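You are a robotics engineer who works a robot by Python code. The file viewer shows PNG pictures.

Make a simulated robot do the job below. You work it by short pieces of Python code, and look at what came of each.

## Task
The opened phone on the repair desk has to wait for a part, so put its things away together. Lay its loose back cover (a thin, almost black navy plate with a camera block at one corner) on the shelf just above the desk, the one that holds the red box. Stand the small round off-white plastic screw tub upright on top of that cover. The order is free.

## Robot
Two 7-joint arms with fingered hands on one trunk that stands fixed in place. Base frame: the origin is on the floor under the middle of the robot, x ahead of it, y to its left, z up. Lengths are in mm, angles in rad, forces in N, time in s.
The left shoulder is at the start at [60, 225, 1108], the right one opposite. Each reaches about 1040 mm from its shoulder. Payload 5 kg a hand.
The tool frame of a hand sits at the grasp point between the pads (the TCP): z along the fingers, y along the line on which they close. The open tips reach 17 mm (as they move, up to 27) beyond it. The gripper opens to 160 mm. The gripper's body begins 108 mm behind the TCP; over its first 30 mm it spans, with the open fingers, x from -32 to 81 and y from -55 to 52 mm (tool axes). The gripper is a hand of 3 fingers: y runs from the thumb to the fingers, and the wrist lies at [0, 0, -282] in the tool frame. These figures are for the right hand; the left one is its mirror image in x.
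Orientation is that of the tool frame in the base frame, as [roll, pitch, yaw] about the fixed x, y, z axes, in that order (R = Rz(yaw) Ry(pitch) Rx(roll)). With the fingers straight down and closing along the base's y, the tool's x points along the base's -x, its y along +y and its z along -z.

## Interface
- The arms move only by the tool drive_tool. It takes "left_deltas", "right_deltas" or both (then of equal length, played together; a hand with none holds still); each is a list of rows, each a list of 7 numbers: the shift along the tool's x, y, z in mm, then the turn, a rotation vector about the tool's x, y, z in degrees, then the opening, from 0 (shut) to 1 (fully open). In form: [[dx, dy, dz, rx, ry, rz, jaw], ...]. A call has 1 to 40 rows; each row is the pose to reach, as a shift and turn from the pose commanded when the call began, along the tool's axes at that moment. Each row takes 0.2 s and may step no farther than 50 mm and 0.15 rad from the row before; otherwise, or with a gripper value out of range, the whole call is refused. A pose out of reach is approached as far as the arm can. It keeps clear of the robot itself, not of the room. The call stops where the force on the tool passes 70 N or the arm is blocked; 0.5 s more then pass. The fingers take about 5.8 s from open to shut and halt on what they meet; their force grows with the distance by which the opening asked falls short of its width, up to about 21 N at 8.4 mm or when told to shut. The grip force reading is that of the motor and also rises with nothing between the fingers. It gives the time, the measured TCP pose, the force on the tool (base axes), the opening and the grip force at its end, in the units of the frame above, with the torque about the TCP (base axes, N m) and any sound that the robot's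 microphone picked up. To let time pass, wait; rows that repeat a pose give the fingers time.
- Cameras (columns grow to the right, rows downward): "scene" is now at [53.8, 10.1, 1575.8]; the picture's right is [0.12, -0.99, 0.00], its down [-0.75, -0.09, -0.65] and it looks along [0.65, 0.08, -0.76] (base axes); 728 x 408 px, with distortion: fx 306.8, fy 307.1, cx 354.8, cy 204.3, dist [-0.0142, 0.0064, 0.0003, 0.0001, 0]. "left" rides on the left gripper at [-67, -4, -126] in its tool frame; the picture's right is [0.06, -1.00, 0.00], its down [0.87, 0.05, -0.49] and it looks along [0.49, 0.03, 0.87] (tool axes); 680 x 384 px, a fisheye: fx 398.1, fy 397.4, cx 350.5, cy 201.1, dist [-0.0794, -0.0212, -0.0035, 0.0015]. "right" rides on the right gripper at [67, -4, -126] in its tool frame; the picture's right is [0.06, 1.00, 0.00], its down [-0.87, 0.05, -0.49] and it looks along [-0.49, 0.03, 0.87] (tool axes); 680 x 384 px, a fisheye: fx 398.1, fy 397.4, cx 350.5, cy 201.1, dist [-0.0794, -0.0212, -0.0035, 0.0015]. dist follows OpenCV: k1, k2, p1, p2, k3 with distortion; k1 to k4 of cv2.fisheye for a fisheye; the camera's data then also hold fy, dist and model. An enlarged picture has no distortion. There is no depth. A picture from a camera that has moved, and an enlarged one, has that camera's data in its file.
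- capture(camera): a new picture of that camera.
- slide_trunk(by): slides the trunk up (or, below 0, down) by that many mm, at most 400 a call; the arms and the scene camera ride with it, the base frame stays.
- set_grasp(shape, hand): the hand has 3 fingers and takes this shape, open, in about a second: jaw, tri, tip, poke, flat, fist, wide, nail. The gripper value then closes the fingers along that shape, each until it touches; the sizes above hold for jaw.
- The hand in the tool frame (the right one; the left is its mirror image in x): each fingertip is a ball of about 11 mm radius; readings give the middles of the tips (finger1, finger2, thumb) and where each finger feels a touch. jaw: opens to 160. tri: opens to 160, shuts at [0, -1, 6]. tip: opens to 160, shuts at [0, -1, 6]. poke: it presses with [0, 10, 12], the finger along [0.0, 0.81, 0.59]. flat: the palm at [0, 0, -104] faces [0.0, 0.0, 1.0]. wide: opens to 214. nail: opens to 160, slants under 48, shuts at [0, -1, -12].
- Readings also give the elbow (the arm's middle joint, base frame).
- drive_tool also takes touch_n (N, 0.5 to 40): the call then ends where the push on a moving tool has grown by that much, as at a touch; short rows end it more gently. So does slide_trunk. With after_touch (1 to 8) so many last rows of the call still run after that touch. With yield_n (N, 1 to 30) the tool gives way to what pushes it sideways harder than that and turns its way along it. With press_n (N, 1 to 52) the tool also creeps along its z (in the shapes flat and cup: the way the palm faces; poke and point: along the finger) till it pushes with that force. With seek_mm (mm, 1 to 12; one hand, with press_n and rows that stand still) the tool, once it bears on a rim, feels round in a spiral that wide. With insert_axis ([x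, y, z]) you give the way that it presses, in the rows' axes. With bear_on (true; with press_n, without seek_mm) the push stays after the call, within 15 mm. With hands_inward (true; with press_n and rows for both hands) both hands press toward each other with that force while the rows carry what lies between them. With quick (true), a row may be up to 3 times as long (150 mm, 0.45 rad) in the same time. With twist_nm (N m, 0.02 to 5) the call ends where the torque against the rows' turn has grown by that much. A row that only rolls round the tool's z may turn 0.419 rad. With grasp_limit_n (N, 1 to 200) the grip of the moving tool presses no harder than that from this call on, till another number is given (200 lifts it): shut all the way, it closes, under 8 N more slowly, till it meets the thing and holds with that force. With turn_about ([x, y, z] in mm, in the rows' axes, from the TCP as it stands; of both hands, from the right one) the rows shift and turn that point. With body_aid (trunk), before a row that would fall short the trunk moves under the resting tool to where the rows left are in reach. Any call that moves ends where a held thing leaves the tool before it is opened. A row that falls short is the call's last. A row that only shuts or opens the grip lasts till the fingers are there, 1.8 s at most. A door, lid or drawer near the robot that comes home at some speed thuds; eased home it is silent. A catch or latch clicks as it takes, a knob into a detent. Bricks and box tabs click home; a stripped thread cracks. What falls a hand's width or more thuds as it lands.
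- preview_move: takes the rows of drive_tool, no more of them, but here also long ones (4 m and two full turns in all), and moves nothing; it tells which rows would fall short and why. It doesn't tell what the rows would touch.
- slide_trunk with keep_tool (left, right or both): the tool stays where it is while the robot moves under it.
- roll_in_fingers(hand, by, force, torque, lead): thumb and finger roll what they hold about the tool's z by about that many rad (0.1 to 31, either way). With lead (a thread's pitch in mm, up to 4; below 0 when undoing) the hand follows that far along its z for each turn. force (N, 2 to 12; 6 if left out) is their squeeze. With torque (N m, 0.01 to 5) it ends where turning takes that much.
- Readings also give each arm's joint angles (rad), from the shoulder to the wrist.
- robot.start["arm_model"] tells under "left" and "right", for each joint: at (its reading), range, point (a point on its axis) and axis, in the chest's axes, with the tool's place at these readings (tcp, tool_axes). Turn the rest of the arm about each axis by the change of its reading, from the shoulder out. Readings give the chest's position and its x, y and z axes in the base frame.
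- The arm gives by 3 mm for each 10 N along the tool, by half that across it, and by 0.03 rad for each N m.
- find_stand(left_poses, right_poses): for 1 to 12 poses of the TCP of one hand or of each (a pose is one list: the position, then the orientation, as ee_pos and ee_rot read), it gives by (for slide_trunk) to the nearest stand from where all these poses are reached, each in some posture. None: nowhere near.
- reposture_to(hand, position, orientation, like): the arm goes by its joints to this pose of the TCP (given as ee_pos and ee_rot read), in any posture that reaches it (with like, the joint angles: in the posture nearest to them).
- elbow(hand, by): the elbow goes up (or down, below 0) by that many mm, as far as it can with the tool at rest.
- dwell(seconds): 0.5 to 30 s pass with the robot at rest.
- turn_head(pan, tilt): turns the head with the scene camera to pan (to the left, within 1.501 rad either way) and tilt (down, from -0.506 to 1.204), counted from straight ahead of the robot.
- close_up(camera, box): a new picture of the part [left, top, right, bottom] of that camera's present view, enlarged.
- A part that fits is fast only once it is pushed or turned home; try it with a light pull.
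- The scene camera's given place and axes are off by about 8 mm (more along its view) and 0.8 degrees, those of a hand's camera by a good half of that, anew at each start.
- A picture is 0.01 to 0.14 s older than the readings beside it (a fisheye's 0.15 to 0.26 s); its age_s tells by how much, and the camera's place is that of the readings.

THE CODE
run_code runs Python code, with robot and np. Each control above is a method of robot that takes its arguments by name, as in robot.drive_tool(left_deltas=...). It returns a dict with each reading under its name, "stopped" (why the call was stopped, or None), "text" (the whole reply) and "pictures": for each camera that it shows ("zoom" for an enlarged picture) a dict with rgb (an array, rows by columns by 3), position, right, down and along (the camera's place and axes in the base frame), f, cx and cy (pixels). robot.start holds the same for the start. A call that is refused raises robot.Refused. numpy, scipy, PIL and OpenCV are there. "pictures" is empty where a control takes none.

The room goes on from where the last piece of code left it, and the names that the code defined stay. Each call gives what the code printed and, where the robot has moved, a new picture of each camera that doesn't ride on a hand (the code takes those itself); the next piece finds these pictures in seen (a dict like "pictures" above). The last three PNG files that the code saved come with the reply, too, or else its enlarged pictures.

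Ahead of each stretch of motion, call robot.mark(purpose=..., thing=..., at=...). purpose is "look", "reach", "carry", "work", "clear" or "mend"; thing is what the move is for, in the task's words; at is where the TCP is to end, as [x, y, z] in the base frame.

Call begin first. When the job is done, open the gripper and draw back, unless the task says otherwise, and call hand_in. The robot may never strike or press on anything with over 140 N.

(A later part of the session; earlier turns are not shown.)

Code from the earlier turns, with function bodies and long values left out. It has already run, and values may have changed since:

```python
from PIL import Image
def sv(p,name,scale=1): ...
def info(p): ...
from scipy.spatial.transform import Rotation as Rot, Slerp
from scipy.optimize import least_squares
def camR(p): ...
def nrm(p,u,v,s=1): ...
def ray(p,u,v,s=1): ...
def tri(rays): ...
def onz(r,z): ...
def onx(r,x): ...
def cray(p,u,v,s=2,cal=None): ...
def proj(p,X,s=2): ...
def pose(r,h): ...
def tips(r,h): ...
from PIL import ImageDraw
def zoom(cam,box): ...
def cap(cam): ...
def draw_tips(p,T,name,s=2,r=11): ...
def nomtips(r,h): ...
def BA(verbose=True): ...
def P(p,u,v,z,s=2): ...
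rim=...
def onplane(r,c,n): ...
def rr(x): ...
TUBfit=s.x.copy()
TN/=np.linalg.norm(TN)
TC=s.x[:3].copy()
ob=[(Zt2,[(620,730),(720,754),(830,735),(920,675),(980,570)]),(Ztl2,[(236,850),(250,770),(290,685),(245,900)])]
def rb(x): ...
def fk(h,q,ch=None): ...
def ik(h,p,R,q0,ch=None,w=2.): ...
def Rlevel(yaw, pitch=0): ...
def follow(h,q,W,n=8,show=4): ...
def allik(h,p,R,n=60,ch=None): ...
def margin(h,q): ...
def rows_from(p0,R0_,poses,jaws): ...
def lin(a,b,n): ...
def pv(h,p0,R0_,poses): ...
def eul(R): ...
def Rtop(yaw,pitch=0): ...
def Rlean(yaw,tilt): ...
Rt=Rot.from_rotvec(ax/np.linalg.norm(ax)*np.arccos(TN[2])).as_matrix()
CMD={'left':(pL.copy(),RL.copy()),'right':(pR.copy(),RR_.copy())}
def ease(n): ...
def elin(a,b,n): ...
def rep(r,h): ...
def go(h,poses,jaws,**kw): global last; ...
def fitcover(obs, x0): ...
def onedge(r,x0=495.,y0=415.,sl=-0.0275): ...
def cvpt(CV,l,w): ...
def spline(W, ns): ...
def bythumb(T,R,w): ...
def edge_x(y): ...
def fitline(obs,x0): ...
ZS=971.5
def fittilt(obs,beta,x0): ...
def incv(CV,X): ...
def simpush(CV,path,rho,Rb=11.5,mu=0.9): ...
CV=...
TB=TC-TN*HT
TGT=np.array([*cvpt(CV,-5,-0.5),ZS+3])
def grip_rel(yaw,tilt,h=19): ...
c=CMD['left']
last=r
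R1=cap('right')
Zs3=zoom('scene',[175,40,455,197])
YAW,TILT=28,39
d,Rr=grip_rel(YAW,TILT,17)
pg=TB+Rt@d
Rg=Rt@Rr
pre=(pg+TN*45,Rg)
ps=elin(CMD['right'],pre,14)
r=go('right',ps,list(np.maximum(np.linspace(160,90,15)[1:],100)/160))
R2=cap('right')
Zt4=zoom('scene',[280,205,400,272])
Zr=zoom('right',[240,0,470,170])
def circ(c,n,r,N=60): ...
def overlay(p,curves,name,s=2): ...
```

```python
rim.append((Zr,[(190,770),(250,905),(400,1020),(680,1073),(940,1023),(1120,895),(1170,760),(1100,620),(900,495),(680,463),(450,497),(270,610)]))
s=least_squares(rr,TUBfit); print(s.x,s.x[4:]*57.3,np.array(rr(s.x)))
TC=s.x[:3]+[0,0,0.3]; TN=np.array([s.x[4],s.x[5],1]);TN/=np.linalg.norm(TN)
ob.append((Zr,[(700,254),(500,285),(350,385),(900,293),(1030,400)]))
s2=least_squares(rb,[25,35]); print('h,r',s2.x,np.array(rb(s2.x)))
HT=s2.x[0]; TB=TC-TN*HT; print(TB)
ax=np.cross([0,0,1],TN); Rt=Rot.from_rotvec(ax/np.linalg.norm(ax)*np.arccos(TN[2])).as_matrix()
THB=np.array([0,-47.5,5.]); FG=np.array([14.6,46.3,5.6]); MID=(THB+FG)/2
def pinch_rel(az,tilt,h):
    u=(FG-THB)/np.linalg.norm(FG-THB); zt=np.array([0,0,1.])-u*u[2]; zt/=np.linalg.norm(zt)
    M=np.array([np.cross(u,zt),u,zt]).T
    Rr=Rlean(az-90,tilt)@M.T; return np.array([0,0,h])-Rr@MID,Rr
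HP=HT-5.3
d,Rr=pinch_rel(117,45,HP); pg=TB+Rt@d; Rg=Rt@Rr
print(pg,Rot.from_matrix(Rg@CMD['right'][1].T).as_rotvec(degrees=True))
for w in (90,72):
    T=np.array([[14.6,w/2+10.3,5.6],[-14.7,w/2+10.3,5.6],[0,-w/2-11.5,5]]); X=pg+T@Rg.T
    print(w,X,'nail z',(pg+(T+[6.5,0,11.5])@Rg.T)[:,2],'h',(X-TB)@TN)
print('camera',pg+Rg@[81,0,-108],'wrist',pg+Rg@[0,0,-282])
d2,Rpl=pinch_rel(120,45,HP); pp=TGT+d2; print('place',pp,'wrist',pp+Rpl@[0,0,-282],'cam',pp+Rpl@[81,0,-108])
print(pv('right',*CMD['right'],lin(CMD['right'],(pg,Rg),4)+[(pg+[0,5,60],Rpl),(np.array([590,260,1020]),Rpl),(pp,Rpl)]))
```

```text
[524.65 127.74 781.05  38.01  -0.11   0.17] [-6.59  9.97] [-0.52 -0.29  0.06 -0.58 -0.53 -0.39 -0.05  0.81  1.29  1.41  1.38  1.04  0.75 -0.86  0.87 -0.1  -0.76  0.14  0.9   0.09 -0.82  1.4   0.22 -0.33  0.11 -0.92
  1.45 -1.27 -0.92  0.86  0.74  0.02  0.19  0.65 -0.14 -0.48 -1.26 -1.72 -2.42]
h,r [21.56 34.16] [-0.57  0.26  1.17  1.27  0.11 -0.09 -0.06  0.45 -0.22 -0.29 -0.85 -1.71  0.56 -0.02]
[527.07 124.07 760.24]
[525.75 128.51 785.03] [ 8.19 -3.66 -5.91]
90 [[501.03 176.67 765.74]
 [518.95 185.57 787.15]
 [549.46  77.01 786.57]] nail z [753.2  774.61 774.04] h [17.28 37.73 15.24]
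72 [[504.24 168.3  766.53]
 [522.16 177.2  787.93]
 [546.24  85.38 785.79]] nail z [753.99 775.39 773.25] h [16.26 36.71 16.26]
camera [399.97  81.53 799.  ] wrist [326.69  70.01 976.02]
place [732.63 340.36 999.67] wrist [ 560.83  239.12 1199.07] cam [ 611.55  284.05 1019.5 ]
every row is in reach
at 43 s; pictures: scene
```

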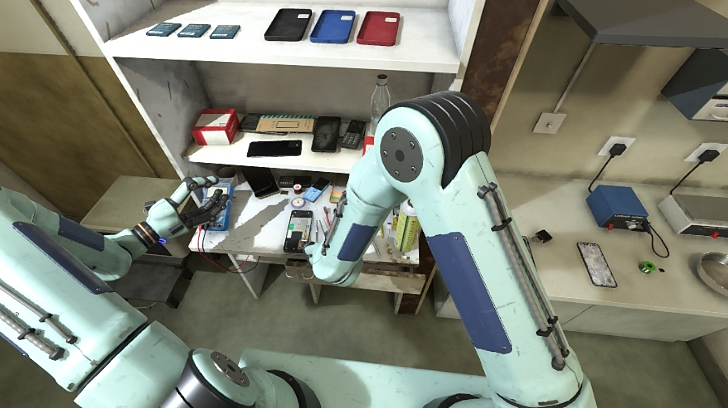

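```python
TC=np.array([525.7,128.3,780.7]); TN=np.array([-0.112,0.163,1]);TN/=np.linalg.norm(TN); HT=24.5; TB=TC-TN*HT
ax=np.cross([0,0,1],TN); Rt=Rot.from_rotvec(ax/np.linalg.norm(ax)*np.arccos(TN[2])).as_matrix()
HP=19
d,Rr=pinch_rel(118,45,HP); pg=TB+Rt@d; Rg=Rt@Rr
T=np.array([[14.6,55.3,5.6],[0,-56.5,5]]); print(pg,pg+(T+[6.5,0,11.5])@Rg.T)
CMD['right']=(CMD['right'][0]+[0.8,1.1,-0.3],CMD['right'][1])
ps=spline([CMD['right'],(pg+TN*17,Rg),(pg,Rg)],[4,3])
r=go('right',ps,[95/160]+[90/160]*6,touch_n=4)
print(tips(r,'right'), (tips(r,'right')-TB)@TN)
Zr=zoom('right',[190,60,500,300]); overlay(Zr,[circ(TC,TN,38.3),circ(TB,TN,32.5)],'zr.png')
L5=cap('left'); sv(L5,'l5.png',2)
```

```text
[526.84 129.03 784.19] [[505.23 177.5  752.9 ]
 [555.51  78.52 772.59]]
rows 7 max step 7.0 0.06313040715515623
t 45.1 stopped None
   right_ee_pos: [527.7, 128.1, 783.1]
   right_ee_rot: [-3.024, 0.822, -2.669]
   right_wrist_force: [-0.1, -0.8, 0.0]
   right_moment: [-0.04, -0.01, 0.01]
   right_grip_width: 90.5
   right_finger_force: 0.1
   right_shape: tip
   right_fingertips: [[15.0, 55.1, 6.1], [-14.9, 55.0, 6.1], [0.6, -56.8, 5.1]]
   right_joint angles: [-0.717, 1.147, -0.019, 2.19, -2.817, 1.073, 0.869]
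   right_elbow: [350.2, -33.6, 1314.1]
   right joints allow a turn about the tool's z of: [2.618, -4.189]
   trunk travel left (down, up): [-496.0, 94.0]
   chest position: [0.2, 0.5, 1106.5]
   stops so far: 1, the hardest at 76 N
   err [ 0.86 -0.93 -1.09] [-0.05 -0.29  0.13]
[[502.19 175.71 763.59]
 [520.35 184.88 785.5 ]
 [552.24  76.62 783.75]] [17.88 38.84 16.31]
at 45 s; pictures: scene, zr.png, l5.png
```

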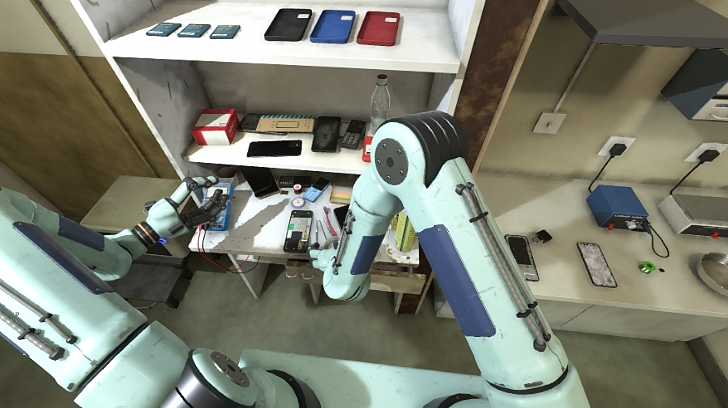

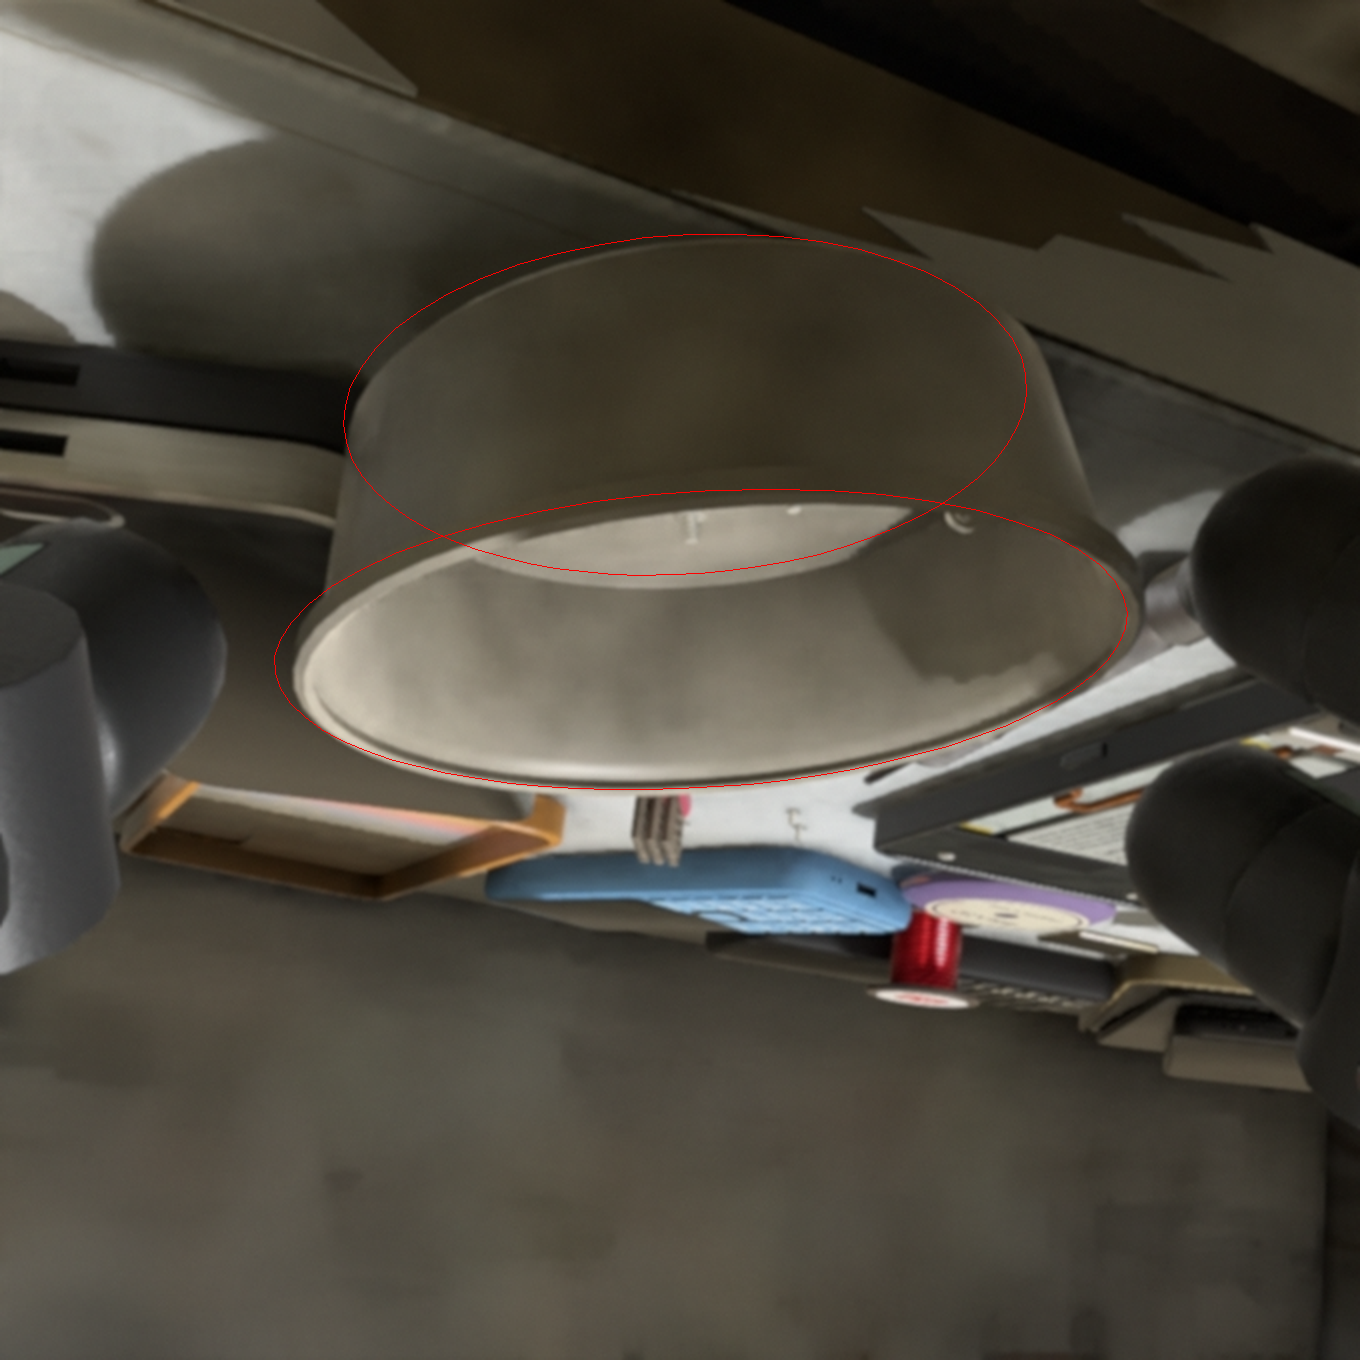

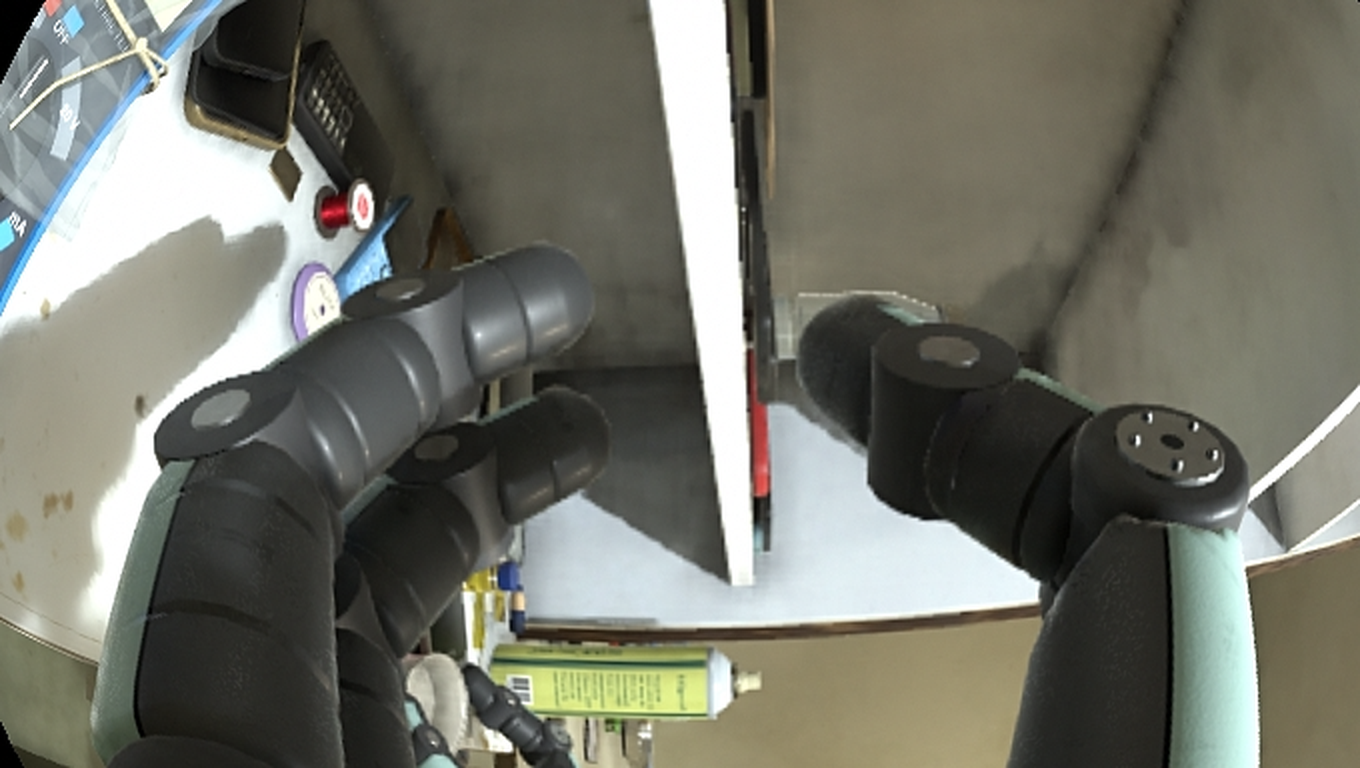

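```python
c=CMD['right']
r=go('right',[c]*4,64/160,grasp_limit_n=6)
print(tips(r,'right'), (tips(r,'right')-TB)@TN)
Zr=zoom('right',[190,60,500,300]); overlay(Zr,[circ(TC,TN,38.3),circ(TB,TN,32.5)],'zr.png')
```

```text
t 47.0 stopped None
   right_ee_pos: [527.8, 128.3, 783.0]
   right_ee_rot: [-3.025, 0.821, -2.668]
   right_wrist_force: [0.2, -0.2, -0.2]
   right_mean force: [0.28, 0.01, 0.04]
   right_moment: [-0.01, 0.02, -0.02]
   right_grip_width: 65.3
   right_finger_force: 2.5
   right_shape: tip
   right_fingertips: [[15.1, 46.4, 6.9], [-15.3, 39.8, 6.3], [0.4, -45.2, 4.9]]
   right_touch: [[12.4, 38.3, 5.2], -, [1.0, -35.6, 2.0]]
   right_joint angles: [-0.716, 1.147, -0.019, 2.189, -2.817, 1.073, 0.869]
   right_elbow: [350.2, -33.6, 1314.1]
   right joints allow a turn about the tool's z of: [2.618, -4.189]
   trunk travel left (down, up): [-496.0, 94.0]
   chest position: [0.2, 0.5, 1106.5]
   stops so far: 1, the hardest at 76 N
   err [ 0.96 -0.73 -1.19] [-0.04 -0.22  0.23]
[[505.97 167.99 763.6 ]
 [526.47 171.22 786.78]
 [548.04  87.59 782.97]] [16.24 37.24 17.77]
at 47 s; pictures: scene, zr.png
```

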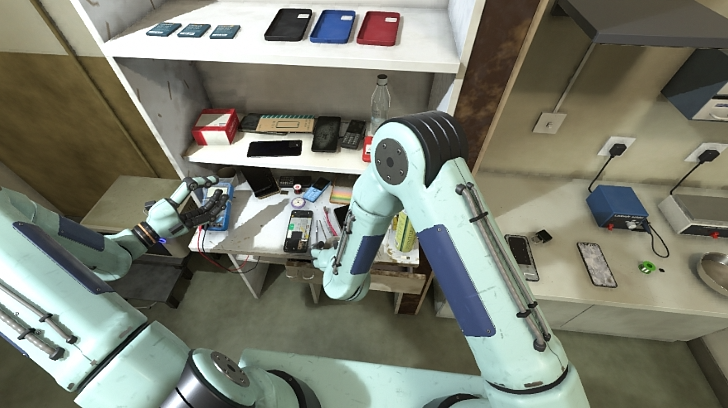

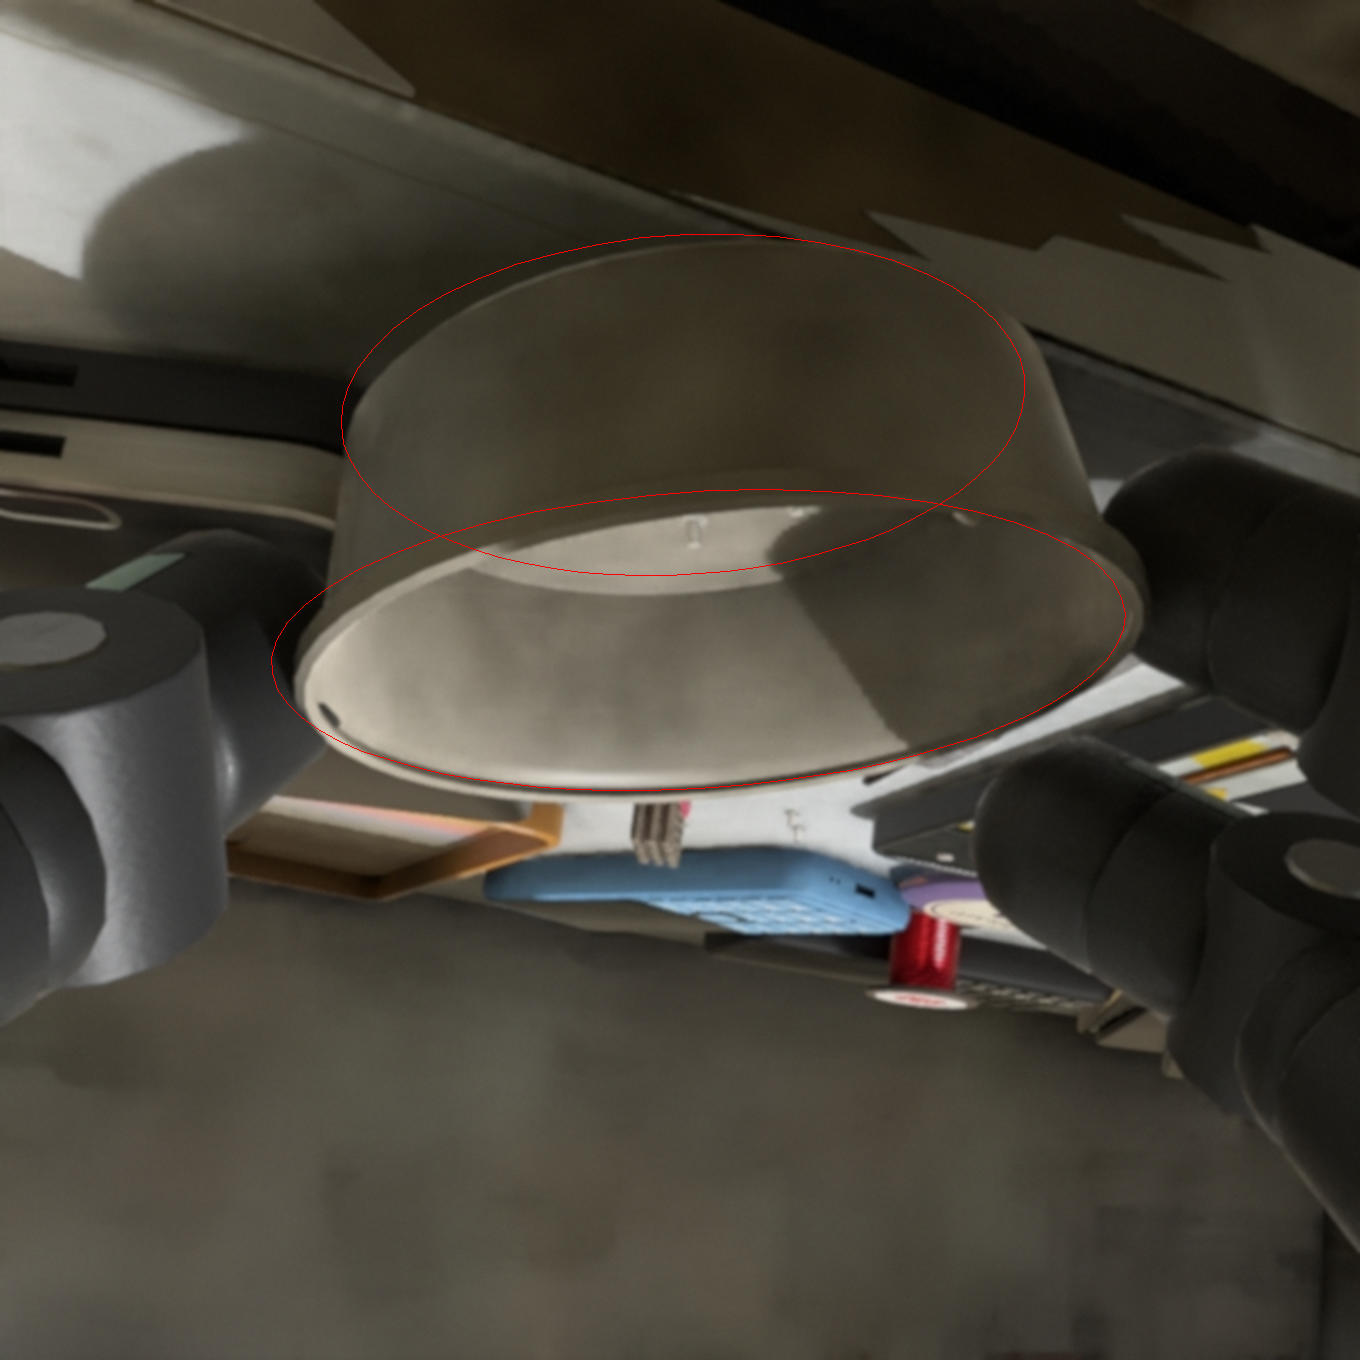

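```python
pgm,Rgm=pose(last,'right')
TBt=Rgm.T@(TB+[-0.6,1.2,0.3]-pgm); TNt=Rgm.T@TN
c=CMD['right']
d2,Rpl=pinch_rel(120,45,HP)
ps=[c]+spline([c,(c[0]+[-1,2,12],c[1]),(c[0]+[0,15,65],Rpl)],[3,4])
print(pv('right',*c,ps))
robot.mark(purpose='carry',thing='screw tub',at=[733,340,1001])
r=go('right',ps,60/160)
def tubnow(r):
    p,R=pose(r,'right'); return p+R@TBt,R@TNt
b,n_=tubnow(r); print(b,n_)
Zr=zoom('right',[190,60,500,300]); overlay(Zr,[circ(b+n_*HT,n_,38.3),circ(b,n_,32.5)],'zr.png')
Zs3=zoom('scene',[175,105,325,189]); sv(Zs3,'zs3.png',2)
```

```text
rows 7 max step 18.4 0.06817815303359667
every row is in reach
t 49.1 stopped None
   right_ee_pos: [527.8, 143.2, 849.3]
   right_ee_rot: [2.985, 0.775, -2.83]
   right_wrist_force: [-0.6, 0.3, 0.6]
   right_moment: [0.02, 0.01, -0.02]
   right_grip_width: 64.1
   right_finger_force: 6.5
   right_shape: tip
   right_fingertips: [[14.2, 45.4, 6.4], [-15.2, 37.7, 5.7], [-0.9, -44.1, 4.4]]
   right_touch: [[11.6, 37.6, 5.0], -, [0.8, -35.1, 1.3]]
   right_joint angles: [-0.59, 0.939, 0.082, 2.238, -2.833, 0.848, 0.944]
   right_elbow: [348.9, -110.6, 1367.2]
   right joints allow a turn about the tool's z of: [2.967, -4.014]
   trunk travel left (down, up): [-496.0, 94.0]
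   chest position: [0.2, 0.3, 1106.3]
   stops so far: 1, the hardest at 76 N
   err [ 0.96 -0.83  0.11] [-0.04 -0.16  0.17]
[524.81 144.57 823.33] [0. 0. 1.]
at 49 s; pictures: scene, zr.png, zs3.png
```

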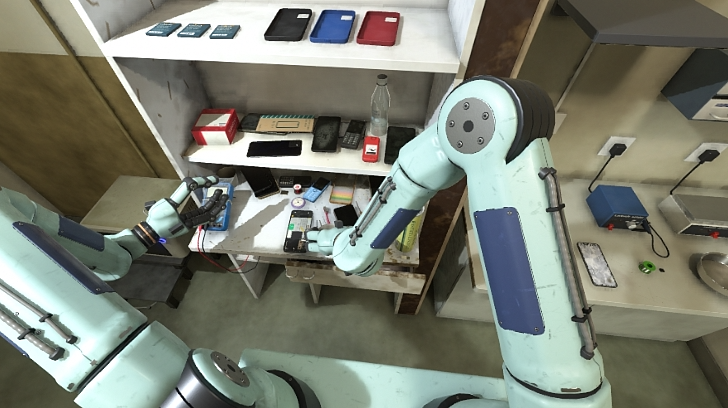

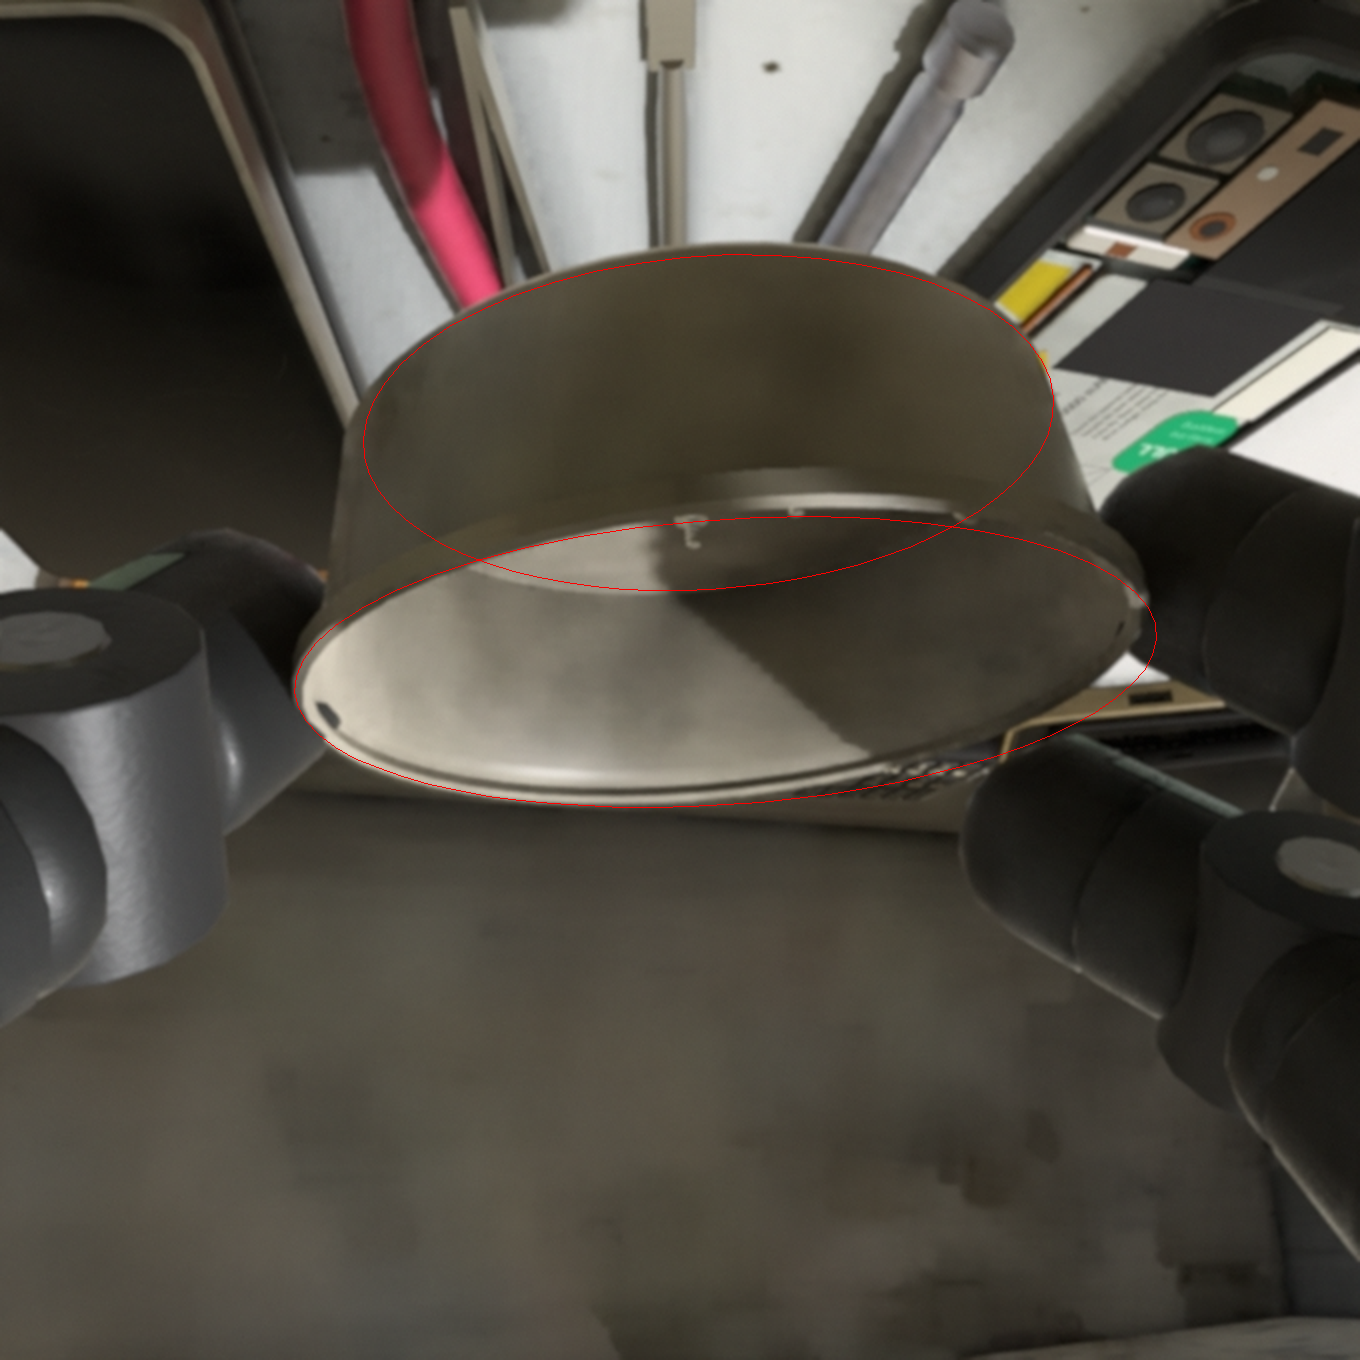

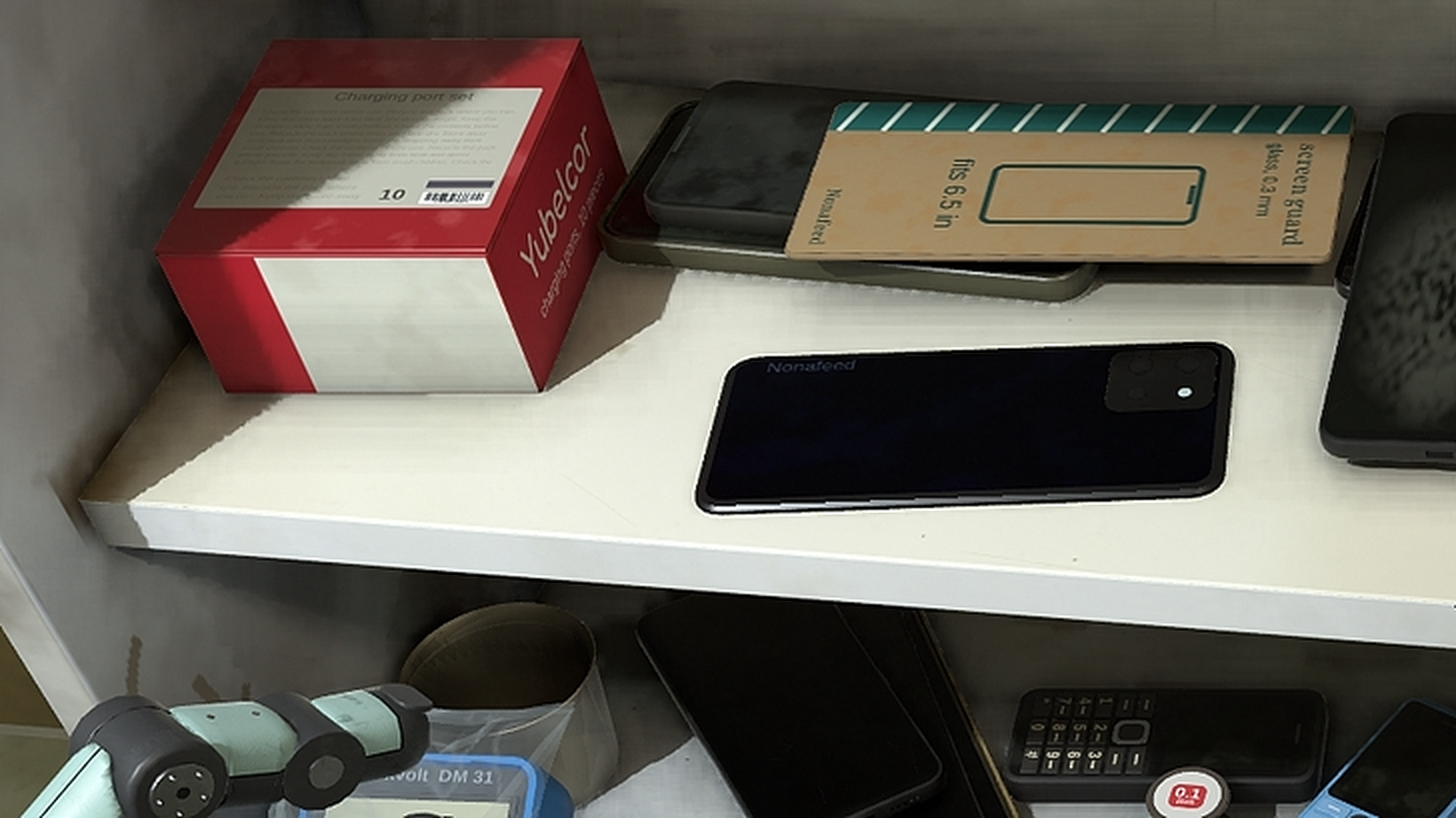

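```python
TBt=Rgm.T@(TB+[-0.5,0.6,-0.3]-pgm)
c=CMD['right']; pp=TGT-Rpl@TBt; print(pp)
W=[c,([580,232,1005],Rpl),([650,288,1030],Rpl),(pp+[-0.5,0.5,11],Rpl)]
ps=spline(W,[8,4,7])
print([(round((p_+Rpl@TBt)[0]+38),round((p_+Rpl@TBt)[2])) for p_,_ in ps])
t=pv('right',*c,ps); print(t)
if t.startswith('every'):
    r=go('right',ps,60/160)
    b,n_=tubnow(r); print(b,n_)
    Zr=zoom('right',[150,20,540,300]); overlay(Zr,[circ(b+n_*HT,n_,38.3),circ(b,n_,32.5),[[*cvpt(CV,l,w),ZS+1] for l,w in ((-81,-37.5),(81,-37.5),(81,37.5),(-81,37.5),(-81,-37.5))]],'zr.png')
    Zs3=zoom('scene',[225,115,325,171]); overlay(Zs3,[circ(b+n_*HT,n_,38.3),circ(TGT,np.array([0,0,1.]),32.5)],'zs3.png')
    Zl=zoom('left',[320,0,480,170]); overlay(Zl,[circ(b+n_*HT,n_,38.3),circ(b,n_,32.5)],'zl.png')
```

```text
[ 734.13  339.24 1001.16]
rows 19 max step 31.5 1.012593993726782e-16
[(563, 828), (566, 844), (572, 866), (578, 891), (586, 919), (595, 944), (605, 965), (615, 978), (629, 987), (648, 995), (668, 1001), (685, 1003), (700, 1002), (716, 1000), (732, 996), (746, 993), (758, 989), (766, 986), (769, 986)]
every row is in reach
t 53.2 stopped None
   right_ee_pos: [733.6, 340.2, 1011.8]
   right_ee_rot: [2.987, 0.775, -2.83]
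   right_wrist_force: [1.2, 0.2, -1.0]
   right_moment: [0.01, 0.01, 0.0]
   right_grip_width: 64.1
   right_finger_force: 5.8
   right_shape: tip
   right_fingertips: [[14.2, 45.4, 6.4], [-15.2, 37.7, 5.7], [-0.9, -44.1, 4.4]]
   right_touch: [[11.9, 38.2, 5.9], -, [1.0, -35.2, 1.3]]
   right_joint angles: [-0.686, 1.169, 0.141, 1.066, -1.194, 0.625, -0.707]
   right_elbow: [356.7, -36.4, 1306.9]
   right joints allow a turn about the tool's z of: [5.061, -2.269]
   trunk travel left (down, up): [-496.0, 94.0]
   chest position: [0.1, 0.1, 1107.8]
   stops so far: 1, the hardest at 76 N
   err [-0.03  0.46 -0.36] [-0.12 -0.18  0.09]
[730.67 341.04 985.13] [0. 0. 1.]
at 53 s; pictures: scene, zr.png, zs3.png, zl.png
```

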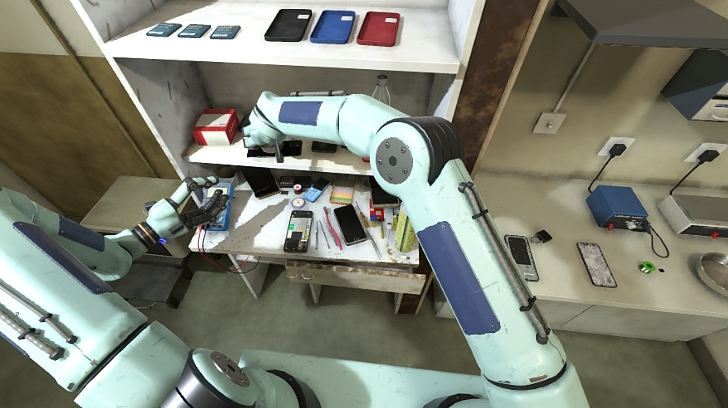

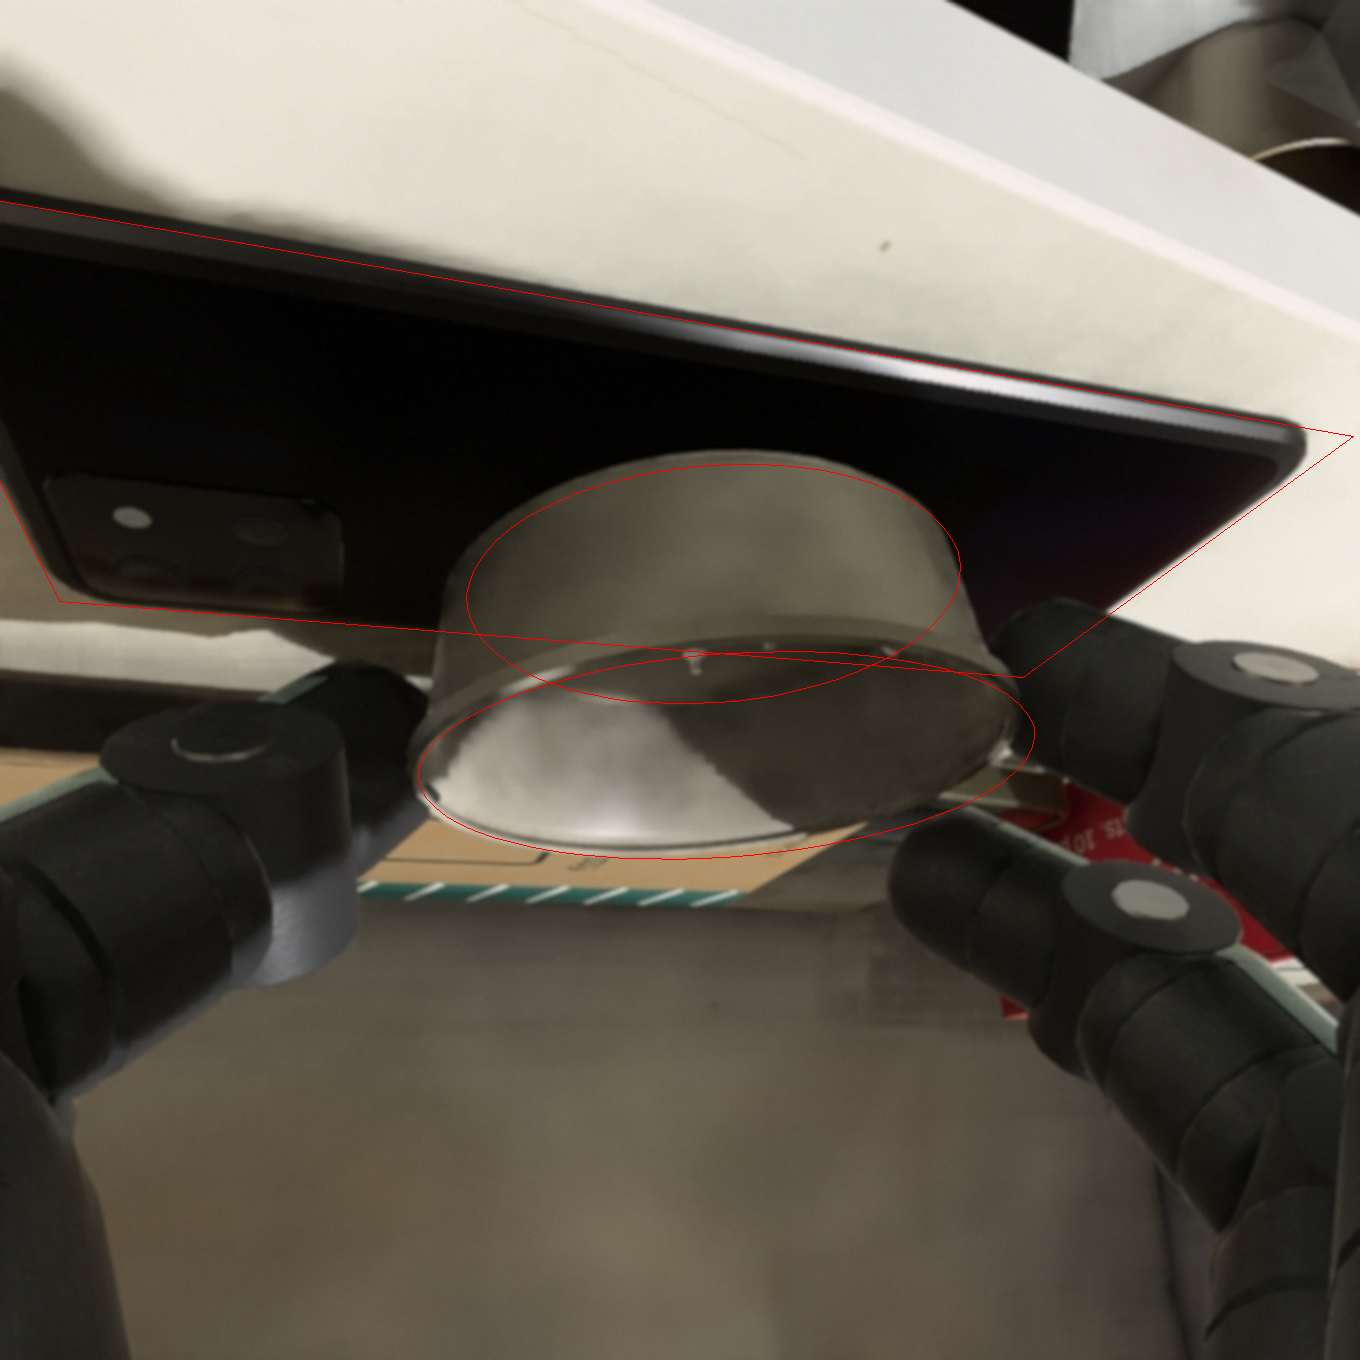

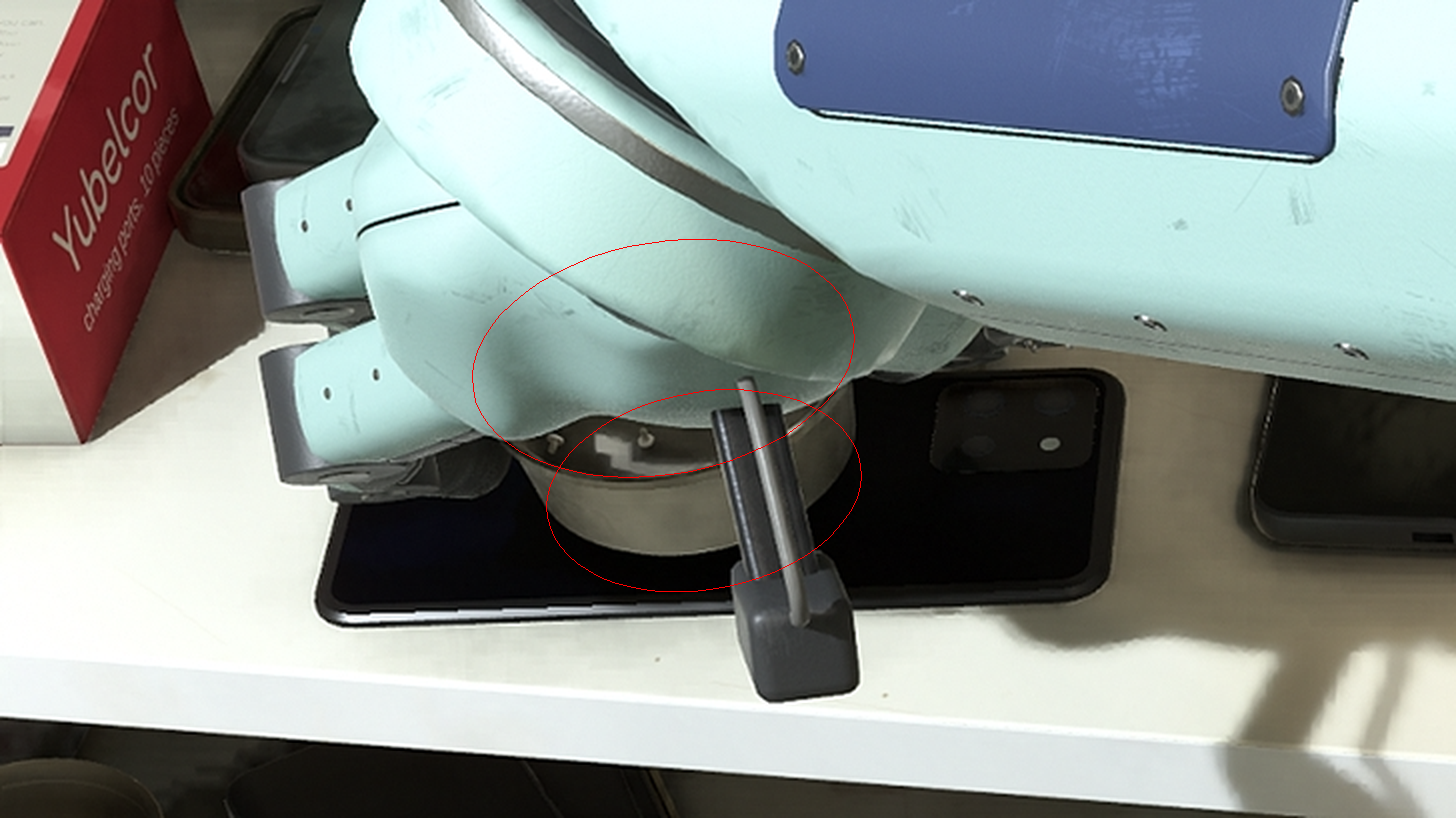

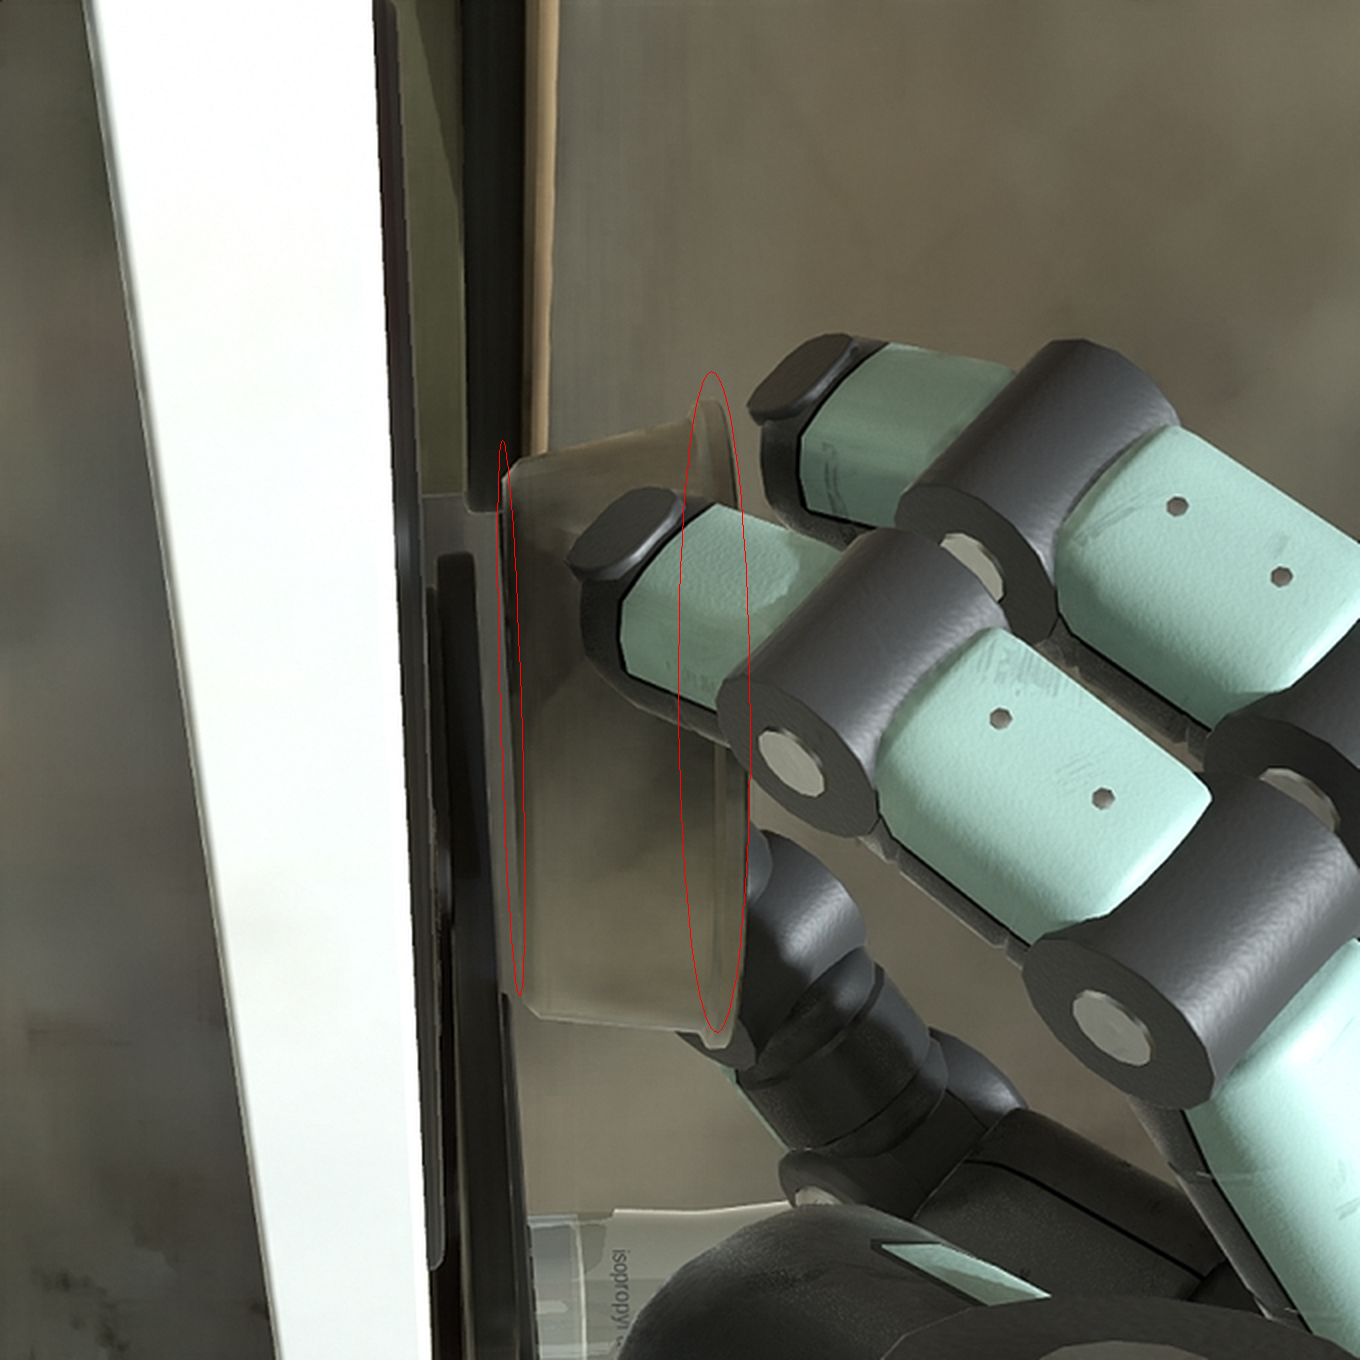

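```python
c=CMD['right']
ps=[(c[0]+[1,0,-3],c[1]),(c[0]+[2,0,-6],c[1])]+[(c[0]+[2.2,0,z],c[1]) for z in (-8,-9.5,-10.7,-11.8,-12.6)]
r=go('right',ps,60/160,touch_n=2)
b,n_=tubnow(r); print(b,n_)
Zr=zoom('right',[150,20,540,300]); sv(Zr,'zr.png',1.5)
Zs3=zoom('scene',[225,115,325,171]); overlay(Zs3,[circ(TGT,np.array([0,0,1.]),32.5)],'zs3.png')
Zl=zoom('left',[320,0,480,170]); sv(Zl,'zl.png',1.5)
```

```text
t 54.8 stopped None
   right_ee_pos: [735.5, 339.8, 1000.1]
   right_ee_rot: [2.984, 0.776, -2.833]
   right_wrist_force: [1.5, 0.2, 1.2]
   right_moment: [0.05, 0.04, 0.01]
   right_grip_width: 63.8
   right_finger_force: 6.0
   right_shape: tip
   right_fingertips: [[14.2, 45.4, 6.4], [-15.2, 37.7, 5.7], [-0.9, -44.1, 4.4]]
   right_touch: [[12.2, 36.9, 6.1], -, [0.9, -34.9, 1.6]]
   right_joint angles: [-0.684, 1.185, 0.133, 1.066, -1.199, 0.604, -0.686]
   right_elbow: [359.8, -29.4, 1301.8]
   right joints allow a turn about the tool's z of: [5.061, -2.269]
   trunk travel left (down, up): [-496.0, 94.0]
   chest position: [0.0, 0.1, 1107.8]
   stops so far: 1, the hardest at 76 N
   err [-0.33  0.06  0.54] [ 0.02 -0.2   0.04]
[732.58 340.7  973.43] [ 0. -0.  1.]
at 55 s; pictures: scene, zr.png, zs3.png, zl.png
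```

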